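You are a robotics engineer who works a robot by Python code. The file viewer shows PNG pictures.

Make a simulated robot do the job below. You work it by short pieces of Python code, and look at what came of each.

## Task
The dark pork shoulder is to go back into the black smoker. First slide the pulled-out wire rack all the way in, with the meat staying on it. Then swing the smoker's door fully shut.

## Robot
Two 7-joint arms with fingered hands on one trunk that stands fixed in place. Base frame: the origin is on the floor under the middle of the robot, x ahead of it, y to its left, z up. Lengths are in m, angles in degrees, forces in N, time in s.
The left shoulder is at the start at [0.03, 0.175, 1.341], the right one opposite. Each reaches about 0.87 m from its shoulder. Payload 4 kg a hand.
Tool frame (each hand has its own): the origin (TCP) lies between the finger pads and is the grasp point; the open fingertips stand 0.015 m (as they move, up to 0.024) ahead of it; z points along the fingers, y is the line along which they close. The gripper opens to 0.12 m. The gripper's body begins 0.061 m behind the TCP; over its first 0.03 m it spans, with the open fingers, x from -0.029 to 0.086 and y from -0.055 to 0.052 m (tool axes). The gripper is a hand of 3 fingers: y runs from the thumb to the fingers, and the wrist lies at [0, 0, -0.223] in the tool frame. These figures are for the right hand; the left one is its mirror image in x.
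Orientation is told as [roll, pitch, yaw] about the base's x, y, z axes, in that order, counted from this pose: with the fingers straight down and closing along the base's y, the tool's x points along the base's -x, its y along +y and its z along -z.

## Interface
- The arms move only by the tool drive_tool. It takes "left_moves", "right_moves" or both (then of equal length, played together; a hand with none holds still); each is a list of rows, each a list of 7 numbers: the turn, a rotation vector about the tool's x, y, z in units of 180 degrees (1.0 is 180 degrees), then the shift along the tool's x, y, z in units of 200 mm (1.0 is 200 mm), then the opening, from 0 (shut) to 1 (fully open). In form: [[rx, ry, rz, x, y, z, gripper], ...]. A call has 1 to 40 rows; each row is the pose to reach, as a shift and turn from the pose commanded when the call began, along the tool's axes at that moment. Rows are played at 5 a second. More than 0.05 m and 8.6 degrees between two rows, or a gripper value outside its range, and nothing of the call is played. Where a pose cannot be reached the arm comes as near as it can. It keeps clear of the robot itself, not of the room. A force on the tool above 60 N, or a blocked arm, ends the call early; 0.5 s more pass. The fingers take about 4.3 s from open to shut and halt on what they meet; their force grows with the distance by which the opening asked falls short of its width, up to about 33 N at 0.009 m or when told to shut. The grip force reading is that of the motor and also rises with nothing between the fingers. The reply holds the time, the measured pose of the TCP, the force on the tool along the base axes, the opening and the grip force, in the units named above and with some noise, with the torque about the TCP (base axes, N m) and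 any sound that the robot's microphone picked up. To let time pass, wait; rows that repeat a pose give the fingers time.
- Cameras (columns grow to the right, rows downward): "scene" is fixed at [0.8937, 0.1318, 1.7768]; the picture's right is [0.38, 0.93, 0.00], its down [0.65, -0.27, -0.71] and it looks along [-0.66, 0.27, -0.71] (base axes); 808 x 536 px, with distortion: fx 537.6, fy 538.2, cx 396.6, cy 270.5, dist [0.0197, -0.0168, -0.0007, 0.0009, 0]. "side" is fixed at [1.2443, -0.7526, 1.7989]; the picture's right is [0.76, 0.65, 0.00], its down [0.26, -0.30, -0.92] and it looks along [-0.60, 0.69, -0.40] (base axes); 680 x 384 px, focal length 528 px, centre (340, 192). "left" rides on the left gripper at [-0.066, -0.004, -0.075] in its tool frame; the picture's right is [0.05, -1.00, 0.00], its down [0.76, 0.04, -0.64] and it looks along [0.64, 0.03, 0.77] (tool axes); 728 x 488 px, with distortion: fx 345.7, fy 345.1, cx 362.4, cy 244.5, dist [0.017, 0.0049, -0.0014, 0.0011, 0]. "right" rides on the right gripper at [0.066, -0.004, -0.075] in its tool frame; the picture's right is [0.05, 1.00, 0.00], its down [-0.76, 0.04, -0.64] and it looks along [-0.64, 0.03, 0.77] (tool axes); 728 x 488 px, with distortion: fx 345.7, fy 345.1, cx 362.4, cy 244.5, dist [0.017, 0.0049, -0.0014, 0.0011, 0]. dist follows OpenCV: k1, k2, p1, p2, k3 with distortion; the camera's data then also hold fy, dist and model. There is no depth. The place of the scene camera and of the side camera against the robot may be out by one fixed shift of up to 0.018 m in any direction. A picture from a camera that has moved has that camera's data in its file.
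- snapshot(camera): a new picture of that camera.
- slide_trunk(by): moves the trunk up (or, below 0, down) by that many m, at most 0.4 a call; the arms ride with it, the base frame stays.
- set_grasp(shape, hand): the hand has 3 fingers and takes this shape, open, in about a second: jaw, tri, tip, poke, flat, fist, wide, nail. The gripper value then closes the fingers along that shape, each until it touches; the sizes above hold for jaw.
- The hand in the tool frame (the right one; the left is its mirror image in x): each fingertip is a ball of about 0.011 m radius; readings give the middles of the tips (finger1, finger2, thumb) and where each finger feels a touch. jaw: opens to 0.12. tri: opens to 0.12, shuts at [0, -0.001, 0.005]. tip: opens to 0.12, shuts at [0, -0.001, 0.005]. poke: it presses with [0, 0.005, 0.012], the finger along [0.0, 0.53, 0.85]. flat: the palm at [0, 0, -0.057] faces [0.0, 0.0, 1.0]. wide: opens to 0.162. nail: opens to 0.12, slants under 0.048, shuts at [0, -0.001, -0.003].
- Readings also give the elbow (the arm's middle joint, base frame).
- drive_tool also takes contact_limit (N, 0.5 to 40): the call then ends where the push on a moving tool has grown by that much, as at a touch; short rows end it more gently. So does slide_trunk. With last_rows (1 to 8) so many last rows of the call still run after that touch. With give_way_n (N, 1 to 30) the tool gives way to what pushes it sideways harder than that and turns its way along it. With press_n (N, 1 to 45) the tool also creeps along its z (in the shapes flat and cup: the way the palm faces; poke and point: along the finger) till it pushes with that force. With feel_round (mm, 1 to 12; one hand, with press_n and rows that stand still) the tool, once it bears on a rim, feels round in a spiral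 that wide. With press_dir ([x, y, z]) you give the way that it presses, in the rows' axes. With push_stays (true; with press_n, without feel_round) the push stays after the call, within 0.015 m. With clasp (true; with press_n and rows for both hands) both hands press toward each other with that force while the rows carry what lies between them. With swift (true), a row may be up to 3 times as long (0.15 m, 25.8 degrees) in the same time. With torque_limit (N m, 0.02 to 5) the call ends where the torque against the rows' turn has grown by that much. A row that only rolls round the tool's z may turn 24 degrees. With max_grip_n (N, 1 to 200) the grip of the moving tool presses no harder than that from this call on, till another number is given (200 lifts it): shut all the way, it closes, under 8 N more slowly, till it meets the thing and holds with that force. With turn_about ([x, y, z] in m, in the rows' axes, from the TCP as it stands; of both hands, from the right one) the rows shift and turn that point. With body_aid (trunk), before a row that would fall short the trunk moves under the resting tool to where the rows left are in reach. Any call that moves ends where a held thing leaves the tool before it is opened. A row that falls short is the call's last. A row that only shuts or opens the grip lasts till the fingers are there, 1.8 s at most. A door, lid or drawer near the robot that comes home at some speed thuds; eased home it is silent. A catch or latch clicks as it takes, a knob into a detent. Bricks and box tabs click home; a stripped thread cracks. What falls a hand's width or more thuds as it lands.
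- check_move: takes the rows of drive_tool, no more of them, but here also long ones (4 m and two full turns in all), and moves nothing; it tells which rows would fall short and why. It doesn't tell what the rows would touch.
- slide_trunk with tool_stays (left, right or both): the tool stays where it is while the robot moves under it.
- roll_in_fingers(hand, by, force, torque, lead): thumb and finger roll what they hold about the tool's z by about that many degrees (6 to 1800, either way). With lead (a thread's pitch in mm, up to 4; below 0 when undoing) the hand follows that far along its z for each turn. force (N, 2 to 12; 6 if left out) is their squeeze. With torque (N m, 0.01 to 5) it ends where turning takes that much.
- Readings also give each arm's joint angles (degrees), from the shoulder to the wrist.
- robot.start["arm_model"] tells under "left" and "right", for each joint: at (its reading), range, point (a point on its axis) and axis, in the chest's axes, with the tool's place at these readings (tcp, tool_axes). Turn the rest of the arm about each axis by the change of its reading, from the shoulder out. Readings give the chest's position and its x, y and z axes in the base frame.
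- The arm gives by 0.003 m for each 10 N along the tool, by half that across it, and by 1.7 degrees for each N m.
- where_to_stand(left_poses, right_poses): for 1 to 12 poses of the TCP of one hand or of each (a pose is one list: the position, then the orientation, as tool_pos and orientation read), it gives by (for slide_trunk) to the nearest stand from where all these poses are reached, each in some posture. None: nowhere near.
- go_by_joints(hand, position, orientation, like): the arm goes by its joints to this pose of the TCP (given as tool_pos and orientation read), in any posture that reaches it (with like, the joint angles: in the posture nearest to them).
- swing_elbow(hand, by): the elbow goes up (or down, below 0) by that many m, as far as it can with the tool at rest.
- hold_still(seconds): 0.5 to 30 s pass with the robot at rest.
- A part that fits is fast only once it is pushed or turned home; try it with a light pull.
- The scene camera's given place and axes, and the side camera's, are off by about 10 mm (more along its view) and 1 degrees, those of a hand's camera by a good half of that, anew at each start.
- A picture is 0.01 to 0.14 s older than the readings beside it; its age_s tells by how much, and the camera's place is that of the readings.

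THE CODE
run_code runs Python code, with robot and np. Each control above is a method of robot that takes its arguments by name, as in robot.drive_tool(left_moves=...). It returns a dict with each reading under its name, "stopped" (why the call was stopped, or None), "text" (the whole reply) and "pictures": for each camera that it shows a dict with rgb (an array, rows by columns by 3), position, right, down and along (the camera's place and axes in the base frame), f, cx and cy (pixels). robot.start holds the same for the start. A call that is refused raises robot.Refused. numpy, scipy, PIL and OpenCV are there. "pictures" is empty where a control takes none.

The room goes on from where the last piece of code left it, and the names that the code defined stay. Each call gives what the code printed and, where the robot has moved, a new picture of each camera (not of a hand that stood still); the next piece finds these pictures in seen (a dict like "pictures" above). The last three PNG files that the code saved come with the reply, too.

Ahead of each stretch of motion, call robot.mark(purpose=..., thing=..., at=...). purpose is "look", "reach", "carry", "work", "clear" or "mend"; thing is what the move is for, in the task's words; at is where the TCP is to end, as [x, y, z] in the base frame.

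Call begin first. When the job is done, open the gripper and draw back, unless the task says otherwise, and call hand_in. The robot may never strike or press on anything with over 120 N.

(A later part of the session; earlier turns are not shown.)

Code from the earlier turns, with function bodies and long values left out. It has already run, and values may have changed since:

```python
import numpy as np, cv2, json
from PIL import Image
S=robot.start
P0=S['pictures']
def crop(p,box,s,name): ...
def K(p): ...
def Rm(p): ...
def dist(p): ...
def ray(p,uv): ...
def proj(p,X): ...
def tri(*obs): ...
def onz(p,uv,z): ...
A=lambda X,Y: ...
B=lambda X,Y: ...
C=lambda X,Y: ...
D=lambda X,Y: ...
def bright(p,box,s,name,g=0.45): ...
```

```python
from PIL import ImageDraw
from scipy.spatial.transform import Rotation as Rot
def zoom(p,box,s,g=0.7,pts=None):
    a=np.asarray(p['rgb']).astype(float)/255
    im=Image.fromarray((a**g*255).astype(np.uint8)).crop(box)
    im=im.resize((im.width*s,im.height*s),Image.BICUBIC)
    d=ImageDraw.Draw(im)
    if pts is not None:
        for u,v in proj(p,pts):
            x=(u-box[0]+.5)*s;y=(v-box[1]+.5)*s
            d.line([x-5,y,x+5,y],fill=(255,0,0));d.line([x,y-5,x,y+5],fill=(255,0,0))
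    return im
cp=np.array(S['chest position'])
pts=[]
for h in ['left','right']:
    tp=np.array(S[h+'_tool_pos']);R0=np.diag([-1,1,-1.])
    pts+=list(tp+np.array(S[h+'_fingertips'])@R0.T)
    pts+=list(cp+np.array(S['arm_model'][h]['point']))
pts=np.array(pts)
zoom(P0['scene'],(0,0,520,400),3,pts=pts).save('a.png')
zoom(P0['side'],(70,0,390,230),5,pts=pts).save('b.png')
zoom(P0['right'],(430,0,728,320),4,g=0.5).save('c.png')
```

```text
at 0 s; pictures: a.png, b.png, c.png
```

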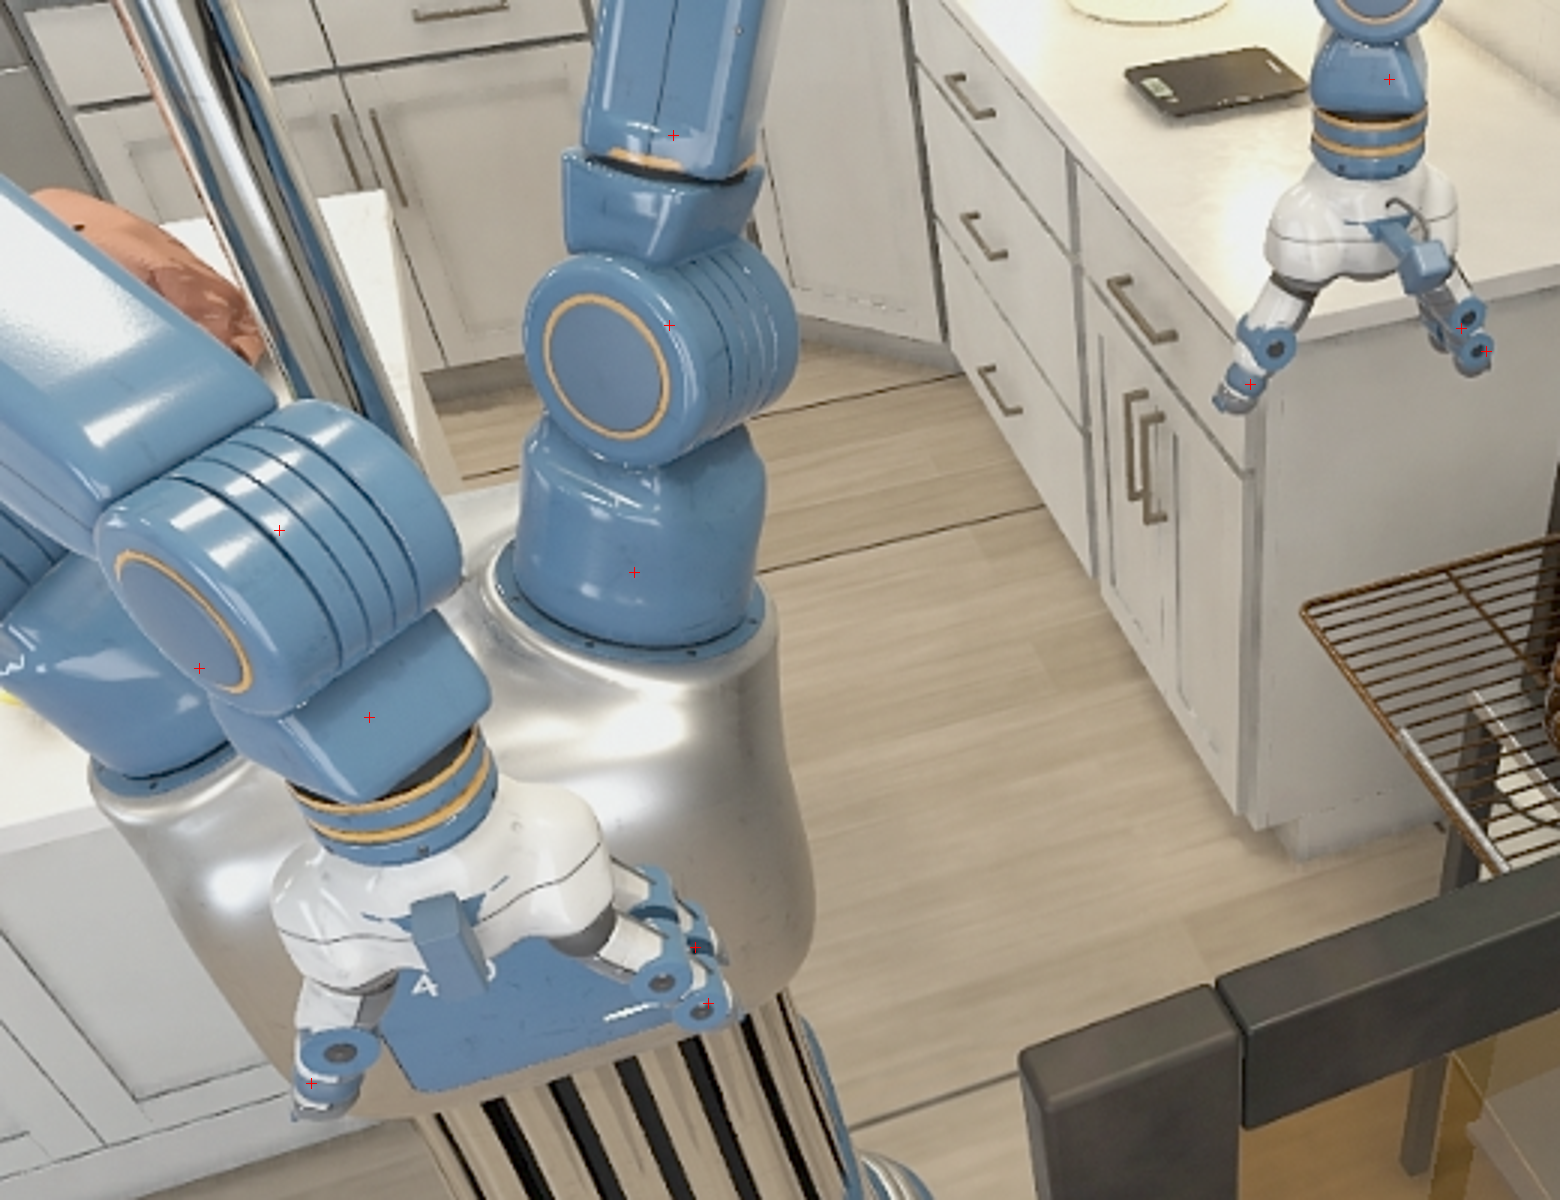

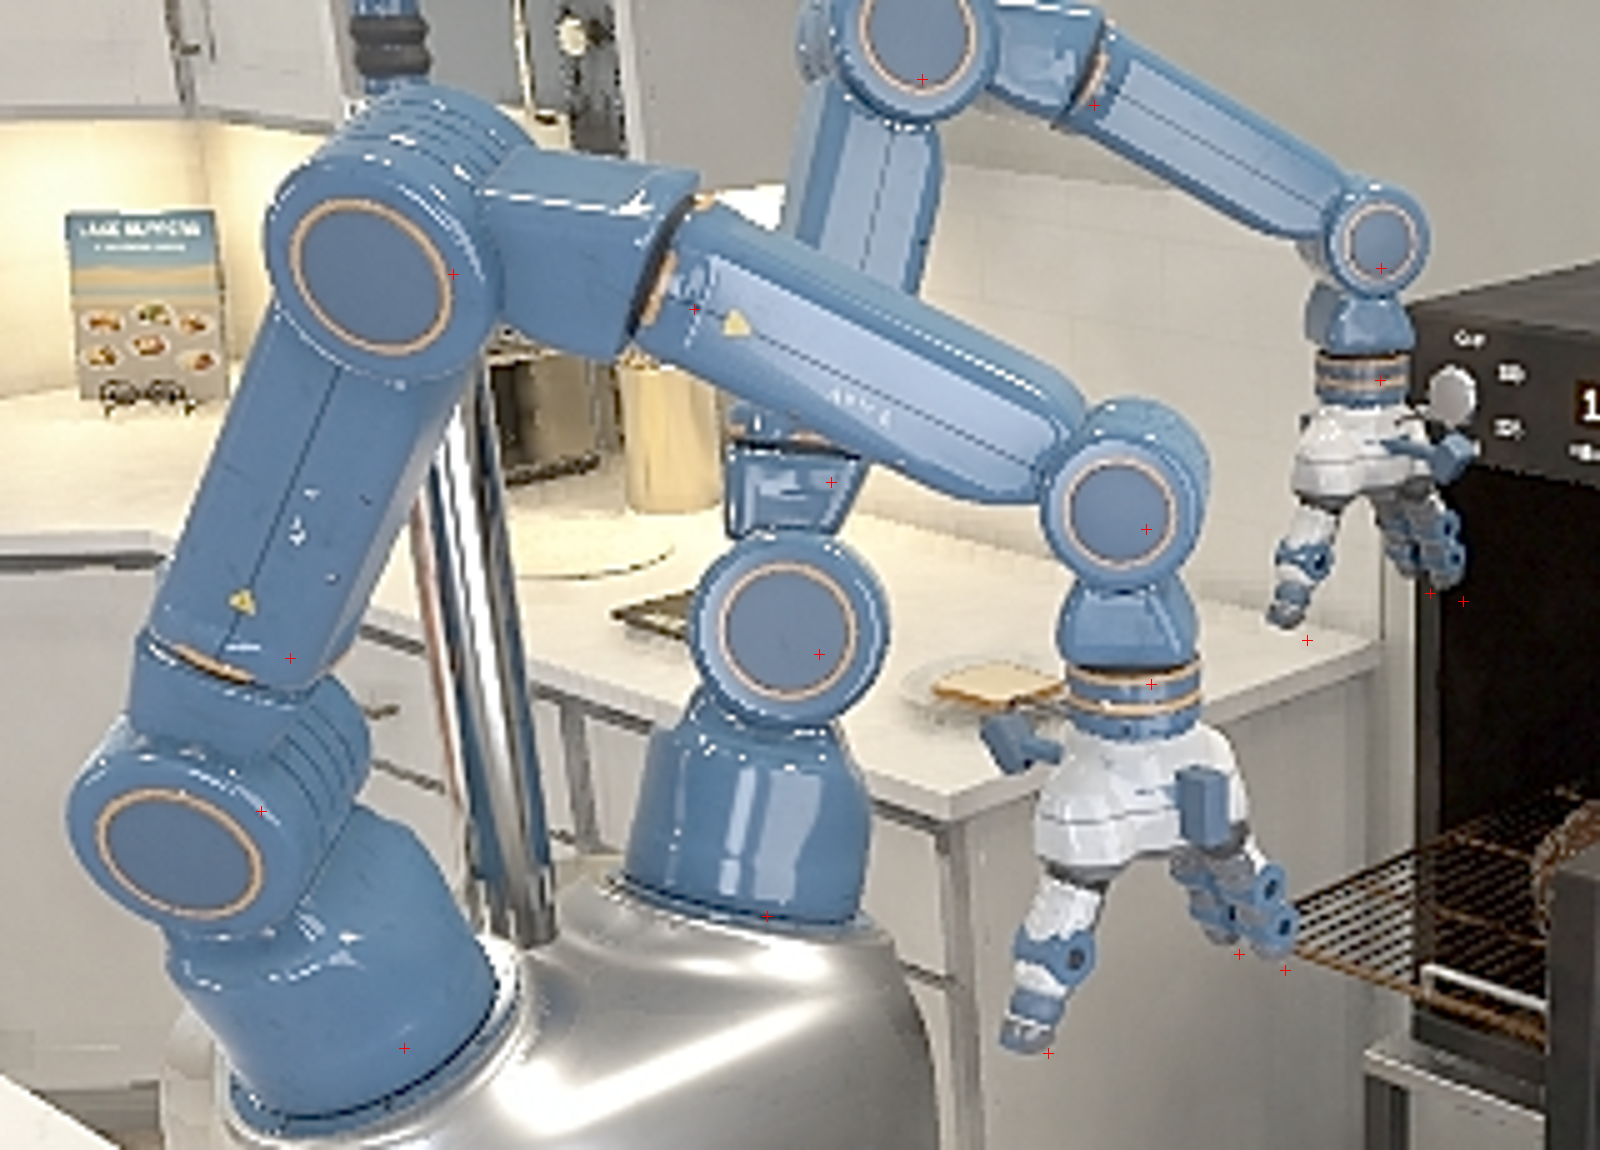

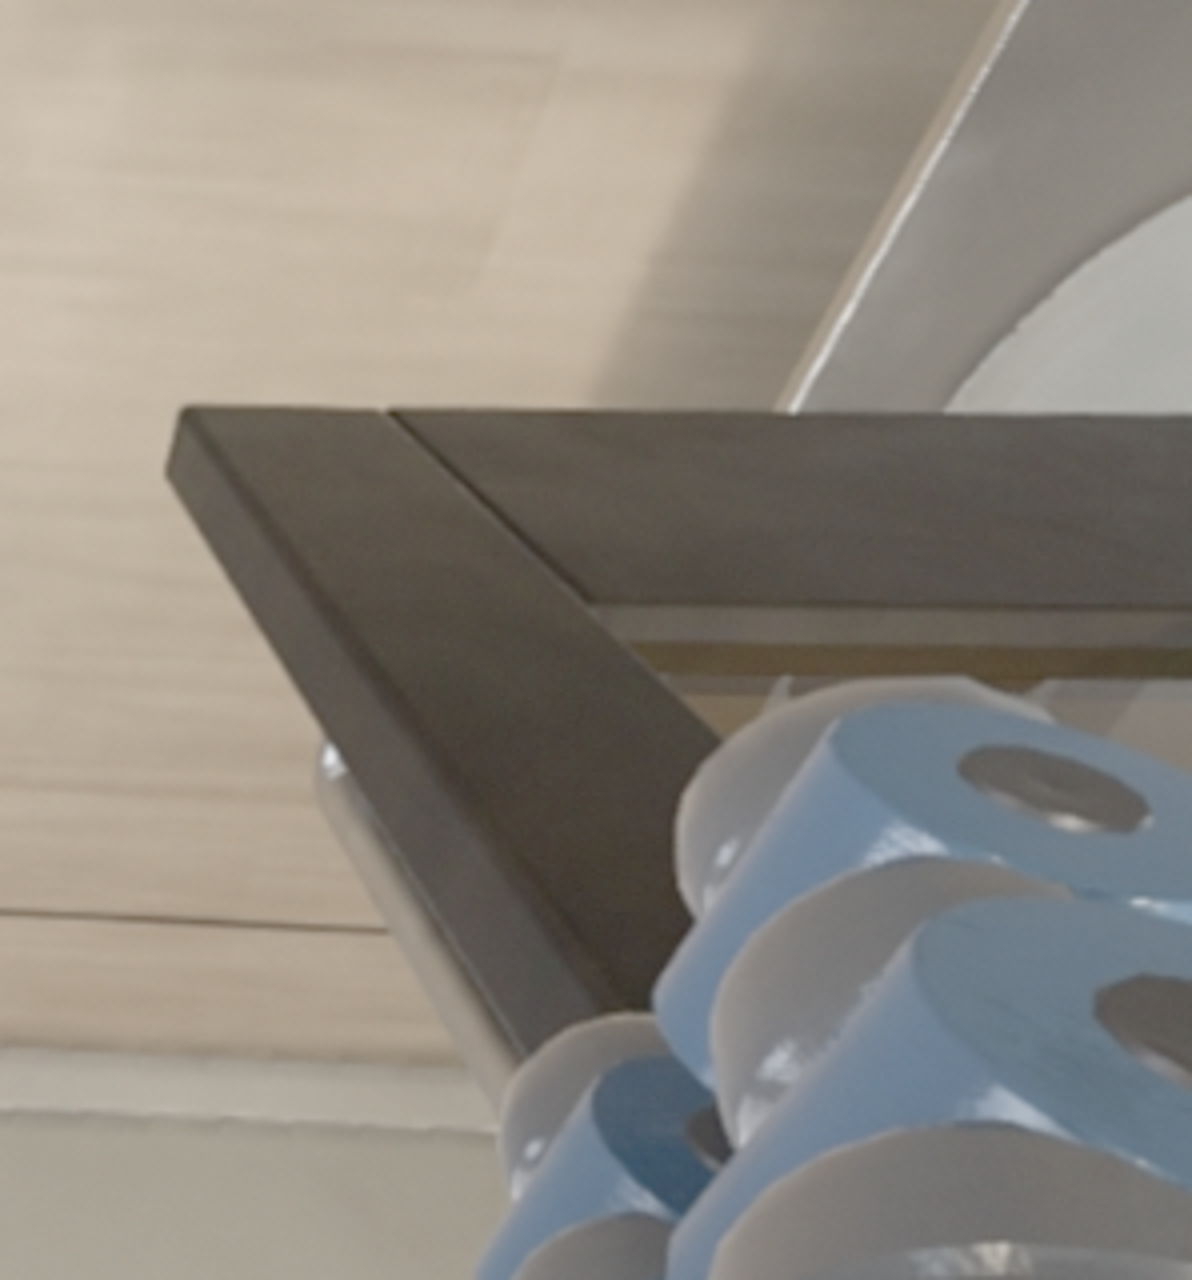

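```python
from scipy.optimize import least_squares
def mk(cam,x0,y0,s): return lambda X,Y:(cam,np.array([x0+(X+.5)/s-.5,y0+(Y+.5)/s-.5]))
a_=mk('scene',320,120,3);b_=mk('side',300,30,4);c_=mk('left',0,0,3);e_=mk('scene',0,0,3);f_=mk('side',70,0,5);g_=mk('right',430,0,4)
h_=mk('scene',380,0,3);i_=mk('side',260,30,5)
AM=S['arm_model']
def cap(h,j,a): return lambda q: cp+np.array(AM[h]['point'][j])-q[a]*np.array(AM[h]['axis'][j])
def tip(h,i): 
    X=np.array(S[h+'_tool_pos'])+np.diag([-1,1,-1.])@np.array(S[h+'_fingertips'][i]); return lambda q:X
def sm(q,u,v,z):
    c,s=np.cos(q['psi']),np.sin(q['psi']);return np.array([q['x0']+c*u-s*v,q['y0']+s*u+c*v,z])
def dr(q,r,n,z): # r along door from hinge, n outward from hinge axis
    H=sm(q,q['hu'],q['hv'],z);a=q['psi']+q['th']
    return H+r*np.array([-np.cos(a),-np.sin(a),0])+n*np.array([np.sin(a),-np.cos(a),0])
q0=dict(a2=.06,a4=.05,a6=.04,x0=.26,y0=.78,psi=0,hu=.3,hv=-.01,th=1.57,W=.3,pv=-.035,zp0=1.35,zp1=1.45,Dp=.45,zt=.82,
 rw=.27,rv=-.19,rl=.39,zr=1.0,hw=.09,zh=1.025,rhv=0,r0=.01,r1=.56,rs=.49,rs0=.08,ni=-.035,no=0.,zd1=1.34,zd0=.85,rh=.52,nh=.05,zh0=.96,zh1=1.21,tu=-.32,tv=-.03,z1=1.3,z2=1.22,z3=.95,z4=.88,
 ku=-.25,kv=-.06,kz=1.39,p1x=.65,p1y=.86,p2x=.7,p2y=.86,pz=.84,c1=.13,c2=.26)
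obs=[
 (cap('left',1,'a2'),[e_(607,366),f_(788,631)],.7),(cap('right',1,'a2'),[f_(180,853)],.7),
 (cap('left',3,'a4'),[f_(917,33)],1),(cap('right',3,'a4'),[f_(372,276)],.7),
 (cap('left',5,'a6'),[f_(1382,241)],.7),(cap('right',5,'a6'),[f_(1121,512),e_(183,621)],.7),
 (tip('left',2),[e_(1236,397),f_(1286,614)],1.5),(tip('left',0),[e_(1472,360),f_(1446,574)],1.5),(tip('left',1),[e_(1446,337)],1.5),
 (tip('right',2),[e_(325,1095),f_(1026,1032)],2.5),(tip('right',1),[e_(712,1008),f_(1270,938)],2.5),(tip('right',0),[f_(1222,925)],2),
 (lambda q:sm(q,-q['rw'],q['rv'],q['zr']),[a_(341,246),c_(970,577)],1),
 (lambda q:sm(q,q['rw'],q['rv'],q['zr']),[a_(728,764),b_(565,793)],1.5),
 (lambda q:sm(q,-q['rw'],q['rv']+q['rl'],q['zr']),[a_(762,138)],1),
 (lambda q:sm(q,-q['rw'],q['rv']+q['c1'],q['zr']-.004),[a_(487,212),c_(670,588)],1),
 (lambda q:sm(q,-q['rw'],q['rv']+q['c2'],q['zr']-.004),[a_(625,176),i_(500,688)],1.5),
 (lambda q:sm(q,-q['hw'],q['rv']+q['rhv'],q['zh']),[a_(445,372),b_(222,656),c_(912,82)],1),
 (lambda q:sm(q,-q['hw'],q['rv'],q['zr']),[i_(477,846)],1.5),
 (lambda q:sm(q,q['tu'],q['tv'],q['zt']),[a_(515,333),b_(172,722),c_(668,496)],1.5),
 (lambda q:dr(q,q['r1'],q['no'],q['zd1']),[a_(85,750),b_(357,586)],1.5),
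 (lambda q:dr(q,q['r1'],q['ni'],q['zd1']),[a_(58,693),b_(322,578)],1.5),
 (lambda q:dr(q,q['r1'],q['ni'],q['zd0']),[g_(183,406),b_(301,1252)],1.5),
 (lambda q:dr(q,q['r1'],q['no'],q['zd0']),[g_(164,472),b_(333,1268)],1.5),
 (lambda q:dr(q,q['rs'],q['ni'],q['zd0']),[g_(386,410)],1),
 (lambda q:dr(q,q['rs'],q['no'],q['zd0']),[a_(272,1203),b_(396,1212)],1.5),
 (lambda q:dr(q,q['rs'],q['ni'],q['zd1']),[a_(254,620)],1),
 (lambda q:dr(q,q['rs'],q['no'],q['zd1']),[a_(282,670),b_(432,546)],1),
 (lambda q:dr(q,q['rs0'],q['no'],q['zd1']),[a_(1185,337),b_(730,381)],1),
 (lambda q:dr(q,q['rs0'],q['ni'],q['zd1']),[a_(1137,302)],1),
 (lambda q:dr(q,q['rs0'],q['no'],q['zd0']),[a_(878,914),b_(674,946)],1.5),
 (lambda q:dr(q,q['r0'],q['no'],q['zd1']),[a_(1307,290),b_(772,360)],1.5),
 (lambda q:dr(q,q['r0'],q['ni'],q['zd1']),[a_(1262,257),b_(738,354)],1.5),
 (lambda q:dr(q,q['rh'],q['no'],q['zh1']),[a_(190,880),b_(388,735)],1.5),
 (lambda q:dr(q,q['rh'],q['no'],q['zh0']),[a_(203,1138),b_(374,1072)],1.5),
 (lambda q:dr(q,q['rh'],q['nh'],q['zh1']-.015),[a_(246,1005),b_(460,772)],2.5),
 (lambda q:dr(q,q['rh'],q['nh'],q['zh0']+.015),[a_(245,1215),b_(440,1080)],2.5),
 (lambda q:sm(q,q['W'],q['pv'],q['zp0']),[a_(1320,257),b_(778,343)],1.5),
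 (lambda q:sm(q,q['W'],q['pv'],q['zp1']),[a_(1440,52),b_(782,215)],1.5),
 (lambda q:sm(q,-q['W'],q['pv'],q['zp0']),[h_(441,133)],1.5),
 (lambda q:sm(q,q['W'],q['Dp'],q['zp1']),[b_(1012,127)],1),
 (lambda q:sm(q,q['W'],q['Dp'],q['zp0']),[b_(997,241)],1),
 (lambda q:sm(q,-q['W'],q['Dp'],q['zp1']),[b_(474,63)],1.5),
 (lambda q:sm(q,q['W'],0,q['zp0']),[a_(1368,250)],2),
 (lambda q:sm(q,q['hu'],q['hv'],q['z1']),[a_(1278,365),b_(775,412)],2),
 (lambda q:sm(q,q['hu'],q['hv'],q['z2']),[a_(1217,478),b_(766,508)],2),
 (lambda q:sm(q,q['hu'],q['hv'],q['z3']),[a_(1035,770),b_(728,790)],2),
 (lambda q:sm(q,q['hu'],q['hv'],q['z4']),[a_(1000,838),b_(723,866)],2),
 (lambda q:sm(q,q['ku'],q['kv'],q['kz']),[h_(485,104),i_(503,243)],1),
 (lambda q:np.array([q['p1x'],q['p1y'],q['pz']]),[a_(1167,945),b_(848,905)],1),
 (lambda q:np.array([q['p2x'],q['p2y'],q['pz']]),[a_(1228,1012),b_(902,925)],1),
]
cams=['scene','side','left','right'];names=list(q0)
def adj(p,d):
    p=dict(p);R0=Rm(p);R=Rot.from_rotvec(d[3:]).as_matrix()@R0
    p['position']=np.array(p['position'])+R0.T@d[:3];p['right'],p['down'],p['along']=R;return p
PICS={c:(c,P0[c]) for c in cams}
def res(x,verbose=False):
    q=dict(zip(names,x[24:]));PP={k:adj(p,x[6*cams.index(c):6*cams.index(c)+6]) for k,(c,p) in PICS.items()}
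    r=[]
    for n,(fn,oo,sg) in enumerate(obs):
        X=fn(q)
        for c,uv in oo:
            e=proj(PP[c],X)[0]-uv;r+=list(e/sg)
            if verbose and np.abs(e).max()>1.5: print(n,c,e.round(1))
    for i,c in enumerate(cams):
        sp,sr=(.015,.0175) if i<2 else (.005,.01)
        r+=list(x[6*i:6*i+3]/sp)+list(x[6*i+3:6*i+6]/sr)
    r+=list((x[24:]-np.array([q0[n] for n in names]))/.3)
    return np.array(r)
x0=np.r_[np.zeros(24),[q0[n] for n in names]]
sol=least_squares(res,x0,loss='soft_l1');res(sol.x,True)
sd=np.sqrt(np.diag(np.linalg.inv(sol.jac.T@sol.jac)))
Q=dict(zip(names,sol.x[24:]));DC={c:sol.x[6*i:6*i+6] for i,c in enumerate(cams)}
print(sol.cost);print({n:(round(float(Q[n]),4),round(float(s),4)) for n,s in zip(names,sd[24:])})
for c in cams: print(c,DC[c][:3].round(4),np.degrees(DC[c][3:]).round(2))
print('rack handle mid',sm(Q,0,Q['rv']+Q['rhv'],Q['zh']),'hinge',sm(Q,Q['hu'],Q['hv'],1),'door handle',dr(Q,Q['rh'],Q['nh'],1.1),np.degrees([Q['psi'],Q['th']]))
```

```text
35 side [-0.7  2.2]
37 side [-1.8  0.5]
43 scene [-0.5 -2.1]
13.061987421857776
{'a2': (0.0532, 0.0025), 'a4': (0.044, 0.0031), 'a6': (0.0354, 0.0021), 'x0': (0.2495, 0.0049), 'y0': (0.8482, 0.007), 'psi': (-0.006, 0.0065), 'hu': (0.3093, 0.0058), 'hv': (-0.0306, 0.0103), 'th': (1.6127, 0.0059), 'W': (0.2981, 0.0025), 'pv': (-0.0285, 0.0043), 'zp0': (1.322, 0.004), 'zp1': (1.4282, 0.0036), 'Dp': (0.4523, 0.0126), 'zt': (0.7938, 0.0111), 'rw': (0.2656, 0.0024), 'rv': (-0.2453, 0.0053), 'rl': (0.3984, 0.0051), 'zr': (0.9953, 0.005), 'hw': (0.0795, 0.003), 'zh': (1.0179, 0.0042), 'rhv': (-0.0074, 0.0024), 'r0': (0.0098, 0.0088), 'r1': (0.6071, 0.009), 'rs': (0.5285, 0.0088), 'rs0': (0.0855, 0.0086), 'ni': (-0.0294, 0.0042), 'no': (-0.0028, 0.0042), 'zd1': (1.3141, 0.0022), 'zd0': (0.8098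, 0.0041), 'rh': (0.5691, 0.0089), 'nh': (0.0487, 0.0047), 'zh0': (0.9482, 0.0046), 'zh1': (1.2003, 0.0036), 'tu': (-0.3192, 0.0079), 'tv': (-0.0322, 0.0082), 'z1': (1.2665, 0.0066), 'z2': (1.19, 0.0074), 'z3': (0.9272, 0.0098), 'z4': (0.8518, 0.0105), 'ku': (-0.2145, 0.0117), 'kv': (-0.0589, 0.0109), 'kz': (1.3769, 0.0055), 'p1x': (0.6497, 0.0035), 'p1y': (0.8901, 0.0073), 'p2x': (0.6996, 0.0032), 'p2y': (0.8901, 0.0074), 'pz': (0.8116, 0.007), 'c1': (0.1331, 0.0027), 'c2': (0.262, 0.0053)}
scene [ 0.0057 -0.0014 -0.0133] [-0.09  0.11 -0.52]
side [-0.0078  0.0082  0.0213] [ 0.24 -0.62 -0.36]
left [-0.0022  0.0001 -0.    ] [-0.05  0.05 -0.06]
right [-0.0031  0.0015  0.0013] [0.28 0.42 0.19]
rack handle mid [0.2479716  0.59549574 1.01786155] hinge [0.558652   0.81580411 1.        ] door handle [0.62770521 0.24877011 1.1       ] [-0.34539207 92.40250624]
at 0 s; pictures: none, as the robot has not moved
```

```python
R0=np.diag([-1,1,-1.])
def Rof(rpy): return Rot.from_euler('xyz',rpy,degrees=True).as_matrix()@R0
def rpyof(R): return Rot.from_matrix(R@R0.T).as_euler('xyz',degrees=True)
last=S
def rows_of(poses,base=None):
    p0,o0=base if base is not None else (last['left_tool_pos'],last['left_orientation'])
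    p0=np.array(p0);Rb=Rof(o0);out=[]
    for p,o,g in poses:
        rv=Rot.from_matrix(Rb.T@Rof(o)).as_rotvec()/np.pi
        out.append([float(v) for v in (*rv,*(Rb.T@(np.array(p)-p0)/.2),g)])
    return out
PS={c:adj(P0[c],DC[c]) for c in cams}
T=lambda *o:tri(*[(PS[c],uv) for c,uv in o])
print('box on right hand',T(e_(450,945),f_(1203,805)))
print('meat bone at z1.05',onz(PS['scene'],a_(615,380)[1],1.05),'meat back',onz(PS['scene'],a_(925,300)[1],1.04), 'meat front left cam',onz(PS['left'],c_(535,10)[1],1.04))
print('top rail lower edge',T(a_(285,770),b_(427,640)))
H=sm(Q,Q['hu'],Q['hv'],0)
way=[([.248,.55,1.068],[45,0,0],.4),([.248,.597,1.02],[45,0,0],.4),([.248,.75,1.02],[45,0,0],.4),([.25,.89,1.02],[45,0,0],.4),([.26,.78,1.10],[45,0,0],.4),([.40,.55,1.33],[45,0,0],.1),([.56,.42,1.38],[45,0,0],.1),([.625,.39,1.35],[45,0,0],.1),([.62,.39,1.28],[45,0,0],.1)]
for th in [92,75,60,45,30,15,0]:
    a=np.radians(th);p=H+.43*np.array([-np.cos(a),-np.sin(a),0])+.02*np.array([np.sin(a),-np.cos(a),0]);p[2]=1.28
    way.append((p,[45+25*(92-th)/92,0,0],.1))
r=robot.check_move(left_moves=rows_of(way));print(r)
```

```text
box on right hand (array([0.4844, 0.0377, 1.3794]), [0.0001, 0.0001])
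meat bone at z1.05 [0.2518 0.6794 1.05  ] meat back [0.2565 0.9369 1.04  ] meat front left cam [0.1926 0.6914 1.04  ]
top rail lower edge (array([0.5752, 0.2887, 1.2514]), [0.0003, 0.0003])
{'stopped': None, 'text': 'every row is in reach\nleft fingertips at the last pose, as now bent (base frame): [[0.144, 0.824, 1.346], [0.114, 0.824, 1.346], [0.129, 0.773, 1.212]]', 'every row is in reach': '', 'left fingertips at the last pose, as now bent (base frame)': [[0.144, 0.824, 1.346], [0.114, 0.824, 1.346], [0.129, 0.773, 1.212]], 'pictures': {}}
at 0 s; pictures: scene, side
```

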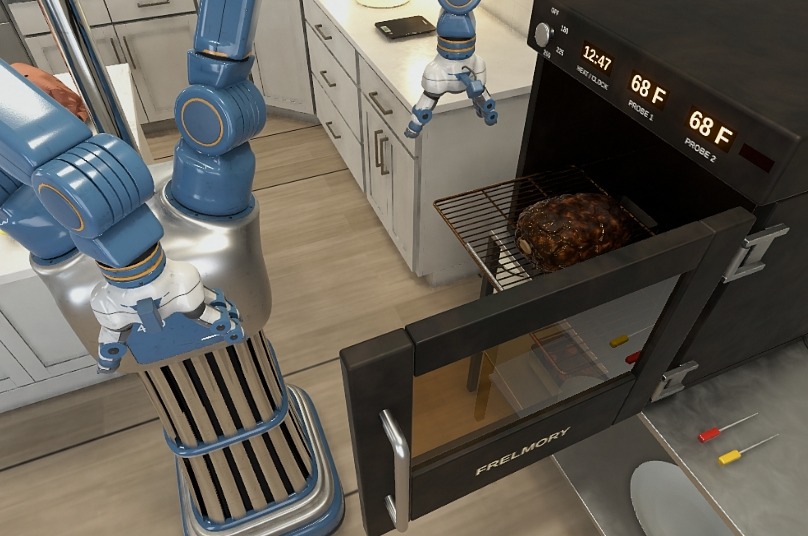

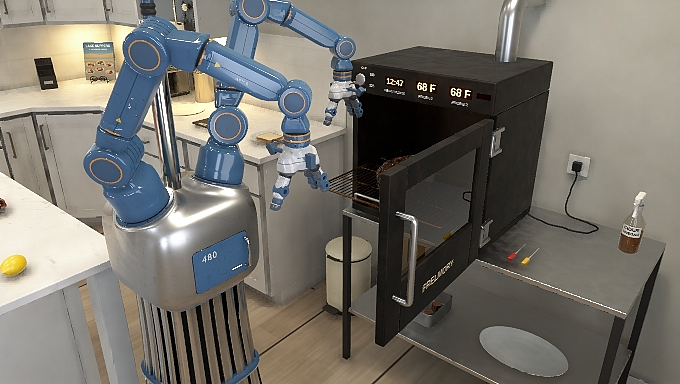

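```python
def ease(n): 
    t=np.arange(1,n+1)/n; return t*t*(3-2*t)
def line(p1,o1,g0,g1,n):
    p0=np.array(last['left_tool_pos']);o0=np.array(last['left_orientation'])
    return [(p0+s*(np.array(p1)-p0),o0+s*(np.array(o1)-o0),g0+(g1-g0)*(i+1)/n) for i,s in enumerate(ease(n))]
def show(r):
    print('\n'.join(l for l in r['text'].split('\n') if not l.startswith('right_') and not l.startswith('chest axes')))
def go(poses,**k):
    global last
    last=robot.drive_tool(left_moves=rows_of(poses),**k);print('stopped:',last['stopped']);show(last);return last
OG=[40,0,0];zg=Rof(OG)[:,2]
G=np.array([.248,.598,1.02])
robot.mark(purpose='reach',thing='wire rack',at=G.tolist())
go(line(G-.055*zg,OG,1,.42,15))
```

```text
stopped: None
time: 3.5
left_tool_pos: [0.2502, 0.5598, 1.0629]
left_orientation: [39.8, -0.1, 0.2]
left_ft_force: [0.6, 0.3, 0.0]
left_ft_torque: [0.04, 0.01, -0.01]
left_grip_width: 0.0515
left_gripper_force: 0.1
left_shape: jaw
left_fingertips: [[-0.0158, 0.0347, 0.0034], [0.0157, 0.035, 0.0039], [0.0006, -0.0387, 0.0028]]
left_joint angles: [45.5, 32.6, -5.7, 128.3, -130.8, 44.0, 165.8]
left_elbow: [0.1742, 0.4073, 1.5337]
left joints allow a turn about the tool's z of: [360.0, -10.0]
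trunk travel left (down, up): [-0.403, 0.137]
chest position: [-0.0007, -0.0002, 1.3414]
at 4 s; pictures: scene, left, side
```

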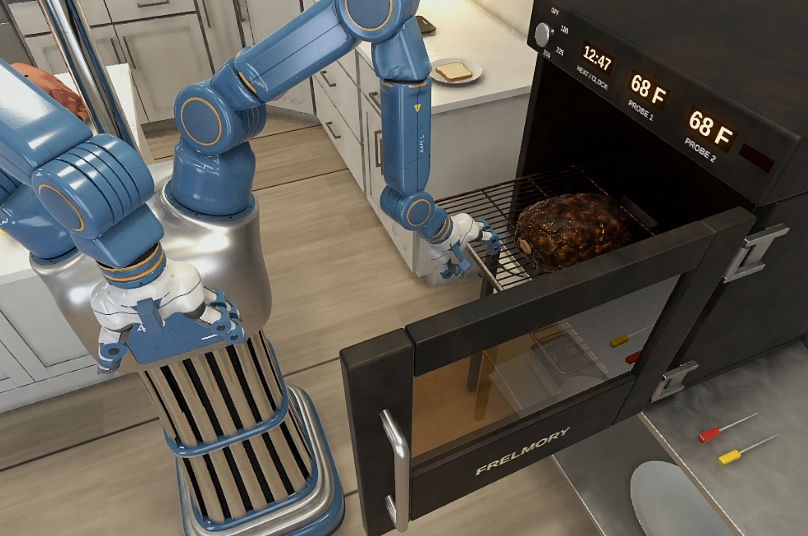

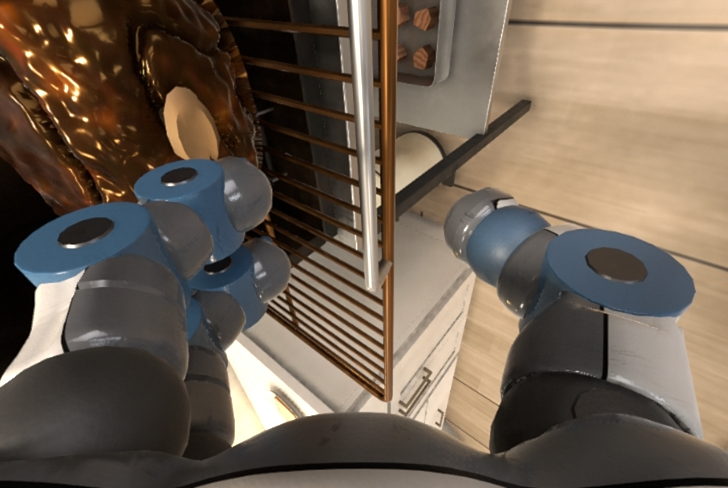

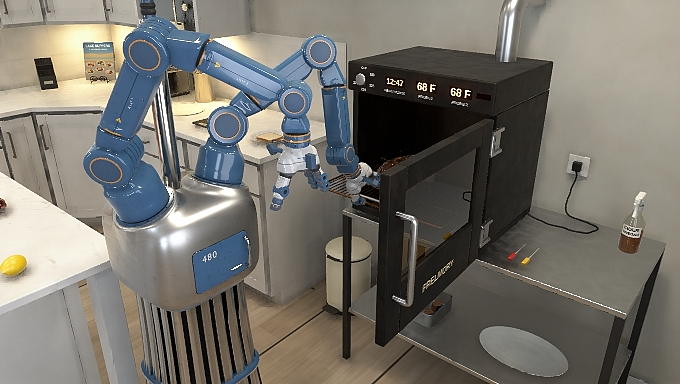

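```python
P1=dict(seen)
pl=adj(P1['left'],DC['left'])
pts=np.array([sm(Q,u,Q['rv']+Q['rhv'],Q['zh']) for u in np.linspace(-Q['hw'],Q['hw'],9)]+[sm(Q,u,Q['rv'],Q['zr']) for u in np.linspace(-Q['rw'],.08,15)])
zoom(pl,(220,0,480,420),3,pts=pts).save('a.png')
zoom(adj(P1['scene'],DC['scene']),(400,170,560,310),7,pts=pts).save('b.png')
```

```text
at 4 s; pictures: a.png, b.png
```

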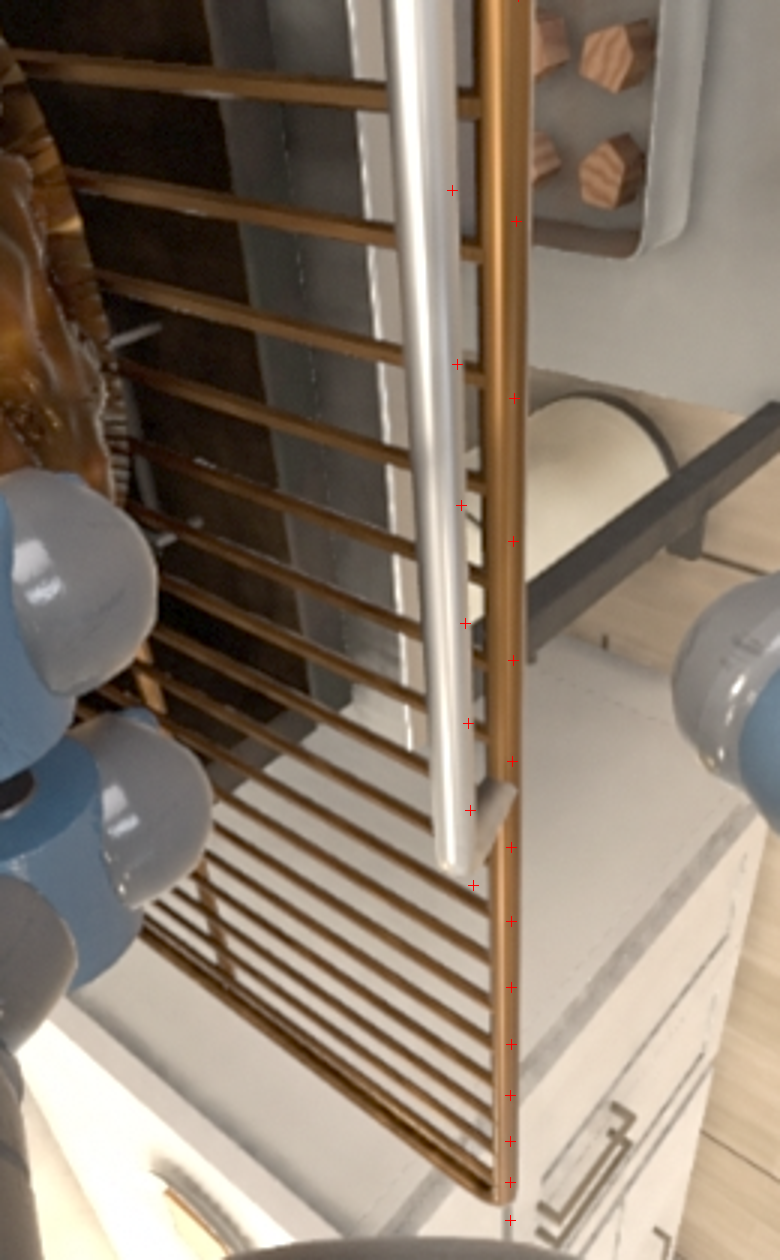

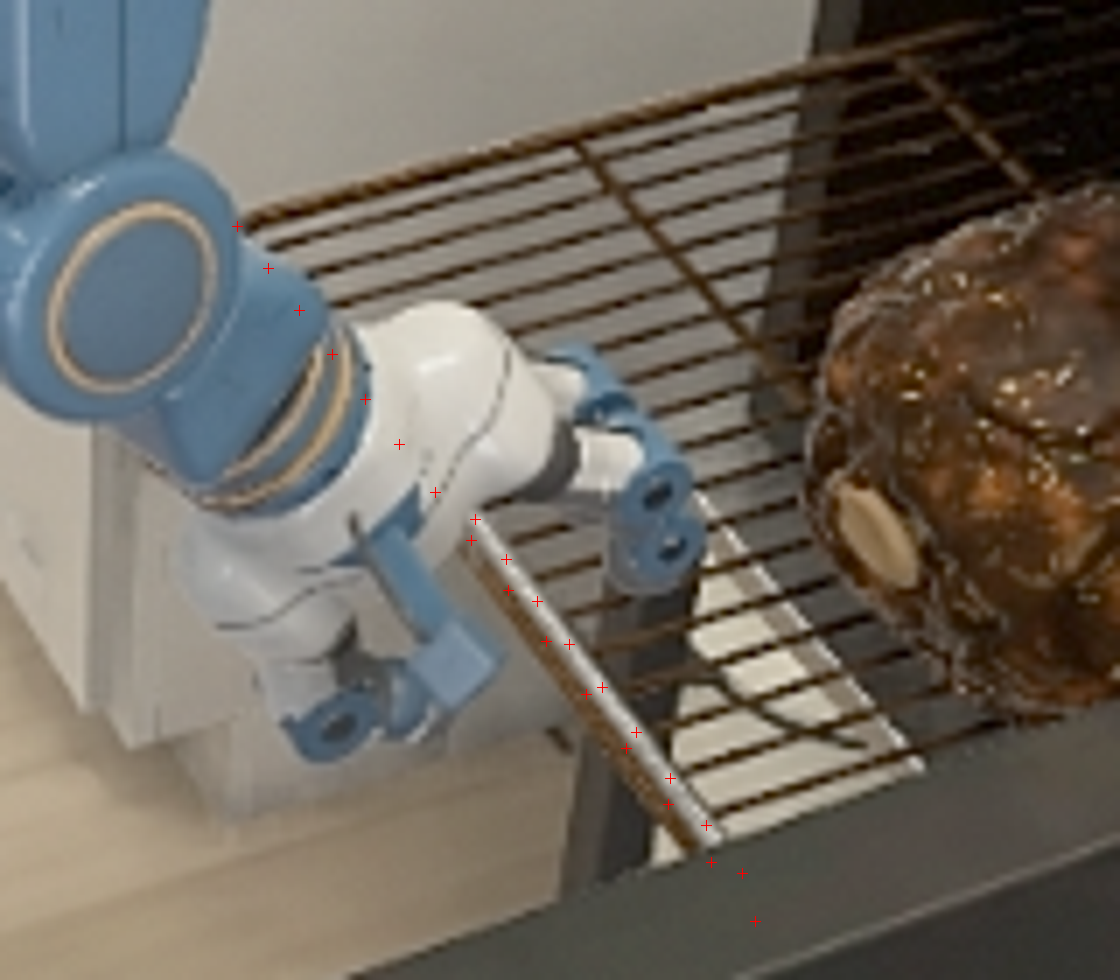

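```python
PICS['left1']=('left',P1['left'])
j_=mk('left1',220,0,3);k_=mk('scene',400,170,7)
L1=last
def tipw(r,i): 
    X=np.array(r['left_tool_pos'])+Rof(r['left_orientation'])@np.array(r['left_fingertips'][i]);return lambda q:X
q0.update(ua=.04,ub=.04);names=list(q0)
obs+=[(lambda q:sm(q,-q['rw'],q['rv'],q['zr']),[j_(504,1203)],1),
 (lambda q:sm(q,-q['hw'],q['rv']+q['rhv'],q['zh']),[j_(456,858)],1),
 (lambda q:sm(q,-q['hw'],q['rv'],q['zr']),[j_(502,790)],2),
 (lambda q:sm(q,-q['rw'],q['rv']+q['c1'],q['zr']-.004),[j_(232,992)],2),
 (lambda q:sm(q,q['ua'],q['rv']+q['rhv'],q['zh']),[j_(418,10)],1),
 (lambda q:sm(q,q['ub'],q['rv'],q['zr']),[j_(504,10)],1),
 (tipw(L1,0),[k_(650,558)],1.5),(tipw(L1,2),[k_(415,705)],2)]
x0=np.r_[sol.x,.04,.04]
sol=least_squares(res,x0,loss='soft_l1');res(sol.x,True)
sd=np.sqrt(np.diag(np.linalg.inv(sol.jac.T@sol.jac)))
Q=dict(zip(names,sol.x[24:]));DC={c:sol.x[6*i:6*i+6] for i,c in enumerate(cams)}
print(sol.cost);print({n:(round(float(Q[n]),4),round(float(s),4)) for n,s in zip(names,sd[24:])})
for c in cams: print(c,DC[c][:3].round(4),np.degrees(DC[c][3:]).round(2))
print('rack handle mid',sm(Q,0,Q['rv']+Q['rhv'],Q['zh']),'bar',sm(Q,0,Q['rv'],Q['zr']),'hinge',sm(Q,Q['hu'],Q['hv'],1),'door handle',dr(Q,Q['rh'],Q['nh'],1.1),np.degrees([Q['psi'],Q['th']]))
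Hm=sm(Q,0,Q['rv']+Q['rhv'],Q['zh'])
print('in tool',Rof(last['left_orientation']).T@(Hm-np.array(last['left_tool_pos'])))
print(robot.check_move(left_moves=rows_of([(Hm+[0,d,0],OG,.4) for d in np.arange(0,.3,.02)]))['text'])
```

```text
17 left [-1.6  0.2]
35 side [-0.8  2.2]
37 side [-1.8  0.5]
43 scene [-0.5 -2.1]
53 left1 [ 0.3 -2.3]
54 left1 [ 1.3 -2.2]
57 scene [-1.7  1.4]
18.076218794161555
{'a2': (0.0534, 0.0025), 'a4': (0.0443, 0.0031), 'a6': (0.036, 0.0021), 'x0': (0.2495, 0.0037), 'y0': (0.8483, 0.0058), 'psi': (-0.0071, 0.0058), 'hu': (0.3097, 0.005), 'hv': (-0.0308, 0.01), 'th': (1.6133, 0.0055), 'W': (0.2984, 0.002), 'pv': (-0.0284, 0.0043), 'zp0': (1.322, 0.0033), 'zp1': (1.4282, 0.0031), 'Dp': (0.4525, 0.0118), 'zt': (0.7927, 0.0104), 'rw': (0.2664, 0.0018), 'rv': (-0.2464, 0.0051), 'rl': (0.3999, 0.0044), 'zr': (0.9957, 0.0027), 'hw': (0.0778, 0.0023), 'zh': (1.0188, 0.0027), 'rhv': (-0.0058, 0.0014), 'r0': (0.0097, 0.0088), 'r1': (0.6072, 0.0088), 'rs': (0.5286, 0.0087), 'rs0': (0.0855, 0.0086), 'ni': (-0.0294, 0.0042), 'no': (-0.0028, 0.0041), 'zd1': (1.3141, 0.0021), 'zd0': (0.8102, 0.004), 'rh': (0.5692, 0.0087), 'nh': (0.0486, 0.0047), 'zh0': (0.9486, 0.0046), 'zh1': (1.2004, 0.0035), 'tu': (-0.3206, 0.0075), 'tv': (-0.0304, 0.008), 'z1': (1.2665, 0.0065), 'z2': (1.19, 0.0073), 'z3': (0.9274, 0.0097), 'z4': (0.8521, 0.0104), 'ku': (-0.2141, 0.0114), 'kv': (-0.0592, 0.0105), 'kz': (1.3772, 0.0054), 'p1x': (0.65, 0.0034), 'p1y': (0.8896, 0.007), 'p2x': (0.6999, 0.0031), 'p2y': (0.8896, 0.0071), 'pz': (0.8118, 0.0068), 'c1': (0.1353, 0.0019), 'c2': (0.2634, 0.0048), 'ua': (0.0582, 0.0029), 'ub': (0.0556, 0.0028)}
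scene [ 0.0048 -0.0005 -0.0135] [-0.14  0.07 -0.54]
side [-0.0086  0.0089  0.0213] [ 0.22 -0.65 -0.38]
left [-0.0001  0.0037 -0.0071] [-0.16  0.11 -0.  ]
right [-0.0033  0.0015  0.0014] [0.3  0.44 0.19]
rack handle mid [0.24775068 0.59604822 1.01875462] bar [0.24779193 0.60187448 0.99567136] hinge [0.55905547 0.81534453 1.        ] door handle [0.62782925 0.24819547 1.1       ] [-0.40563525 92.43808685]
in tool [ 0.00239982 -0.00039993  0.05712117]
every row is in reach
left fingertips at the last pose, as now bent (base frame): [[0.263, 0.907, 1.039], [0.233, 0.907, 1.039], [0.247, 0.851, 0.993]]
at 4 s; pictures: scene, side
```

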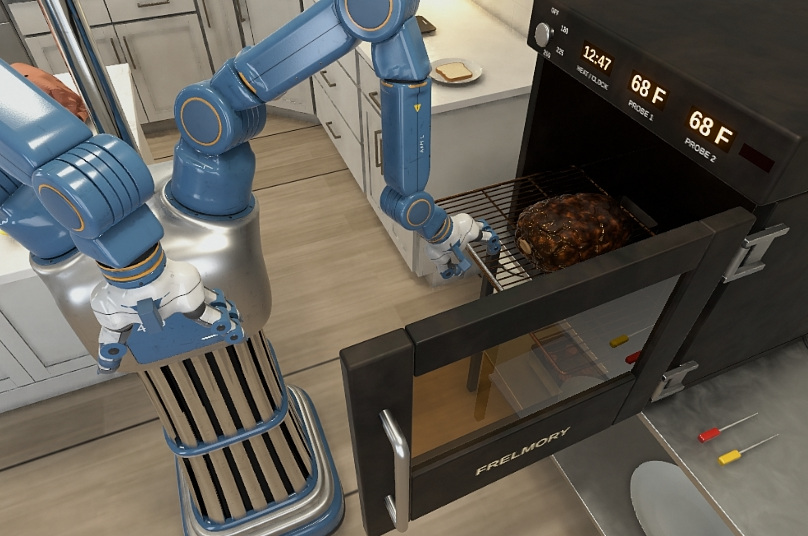

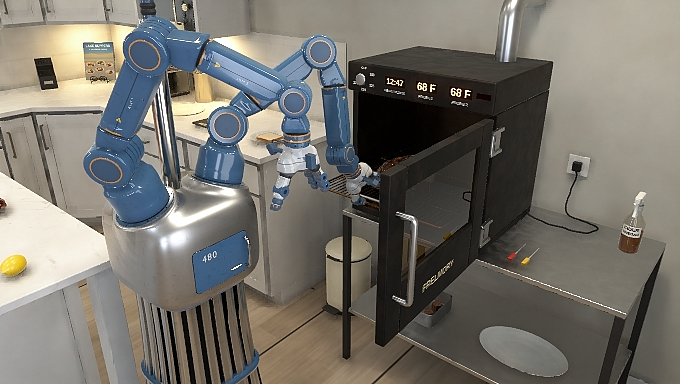

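```python
G=Hm-0.002*zg+0.001*Rof(OG)[:,1]
robot.mark(purpose='reach',thing='wire rack',at=G.tolist())
r=go(line(G,OG,.42,.22,8),contact_limit=6)
if r['stopped'] is None:
    last=robot.drive_tool(left_moves=[[0,0,0,0,0,0,0]],max_grip_n=22);print(last['stopped']);show(last)
```

```text
stopped: None
time: 6.4
left_tool_pos: [0.2456, 0.5981, 1.0208]
left_orientation: [40.2, -0.1, 0.2]
left_ft_force: [-0.3, -0.2, -0.3]
left_ft_torque: [-0.01, -0.03, 0.0]
left_grip_width: 0.0276
left_gripper_force: 0.1
left_shape: jaw
left_fingertips: [[-0.0158, 0.024, 0.0036], [0.0145, 0.0249, 0.004], [0.0004, -0.024, 0.0022]]
left_joint angles: [59.4, 40.4, 4.7, 120.0, -135.3, 46.9, 161.7]
left_elbow: [0.1564, 0.449, 1.4881]
left joints allow a turn about the tool's z of: [360.0, -80.0]
trunk travel left (down, up): [-0.403, 0.137]
chest position: [-0.0005, -0.0002, 1.3418]
None
time: 8.5
left_tool_pos: [0.2469, 0.5953, 1.0181]
left_orientation: [39.3, -0.1, 0.1]
left_ft_force: [0.7, -2.8, -0.7]
left_mean force: [0.01, -0.92, -0.48]
left_ft_torque: [-0.43, 0.03, 0.0]
left_grip_width: 0.0038
left_gripper_force: 22.1
left_shape: jaw
left_fingertips: [[-0.0155, 0.0073, 0.0056], [0.0151, 0.0075, 0.0056], [-0.0003, -0.0125, 0.0017]]
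left_touch: [[-0.0155, 0.003, -0.0026], [0.0149, 0.0039, -0.0018], [0.0001, -0.0116, 0.0147]]
left_joint angles: [59.5, 40.5, 4.7, 119.8, -135.0, 45.9, 161.3]
left_elbow: [0.1564, 0.449, 1.4881]
left joints allow a turn about the tool's z of: [360.0, -80.0]
trunk travel left (down, up): [-0.403, 0.137]
chest position: [-0.0003, -0.0, 1.3418]
at 9 s; pictures: scene, left, side
```

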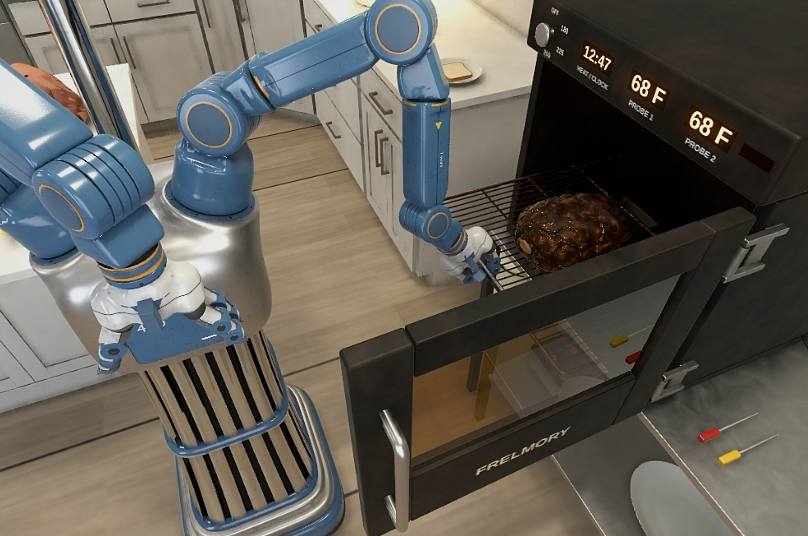

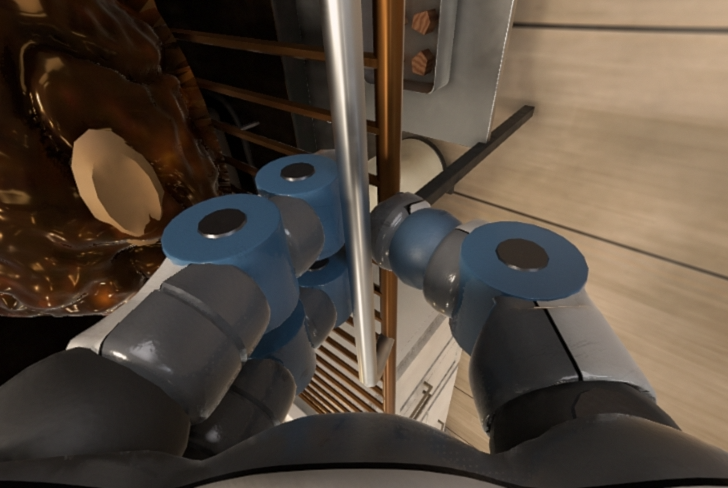

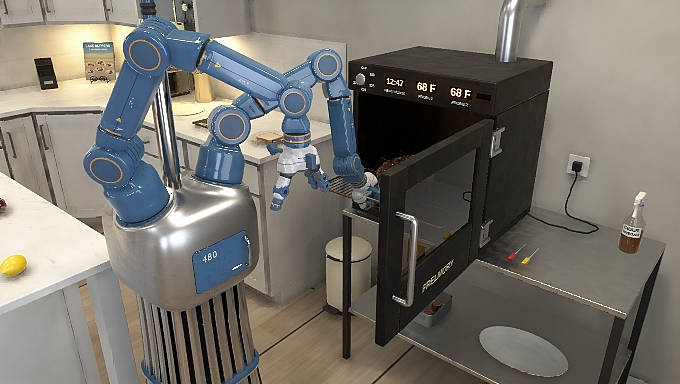

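```python
vin=np.array([-np.sin(Q['psi']),np.cos(Q['psi']),0])
pg=np.array(last['left_tool_pos'])
robot.mark(purpose='work',thing='wire rack',at=(pg+.275*vin).round(3).tolist())
n=18
# trapezoid speed, ending slowly
w=np.minimum(1,np.minimum((np.arange(n)+1)/4,(n-np.arange(n)+.5)/4));s=np.cumsum(w)/w.sum()
rows=rows_of([(pg+.232*si*vin,OG,0) for si in s],base=(pg,OG))
last=robot.drive_tool(left_moves=rows,give_way_n=8);print(last['stopped']);show(last)
```

```text
None
time: 12.6
left_tool_pos: [0.246, 0.826, 1.0189]
left_orientation: [37.6, 0.5, 0.1]
left_ft_force: [-3.7, -4.8, -0.1]
left_ft_torque: [-0.4, 0.02, 0.01]
left_grip_width: 0.0035
left_gripper_force: 22.0
left_shape: jaw
left_fingertips: [[-0.0146, 0.0061, 0.006], [0.0149, 0.0061, 0.005], [-0.0003, -0.0125, 0.0017]]
left_touch: [[-0.0149, 0.0024, -0.0016], [0.015, 0.0021, -0.0018], [-0.0009, -0.0117, 0.0134]]
left_joint angles: [67.7, 54.9, -0.2, 65.4, -78.3, 19.4, 89.8]
left_elbow: [0.1417, 0.4832, 1.4027]
left joints allow a turn about the tool's z of: [260.0, -190.0]
trunk travel left (down, up): [-0.403, 0.137]
chest position: [-0.0009, 0.0002, 1.3418]
at 13 s; pictures: scene, left, side
```

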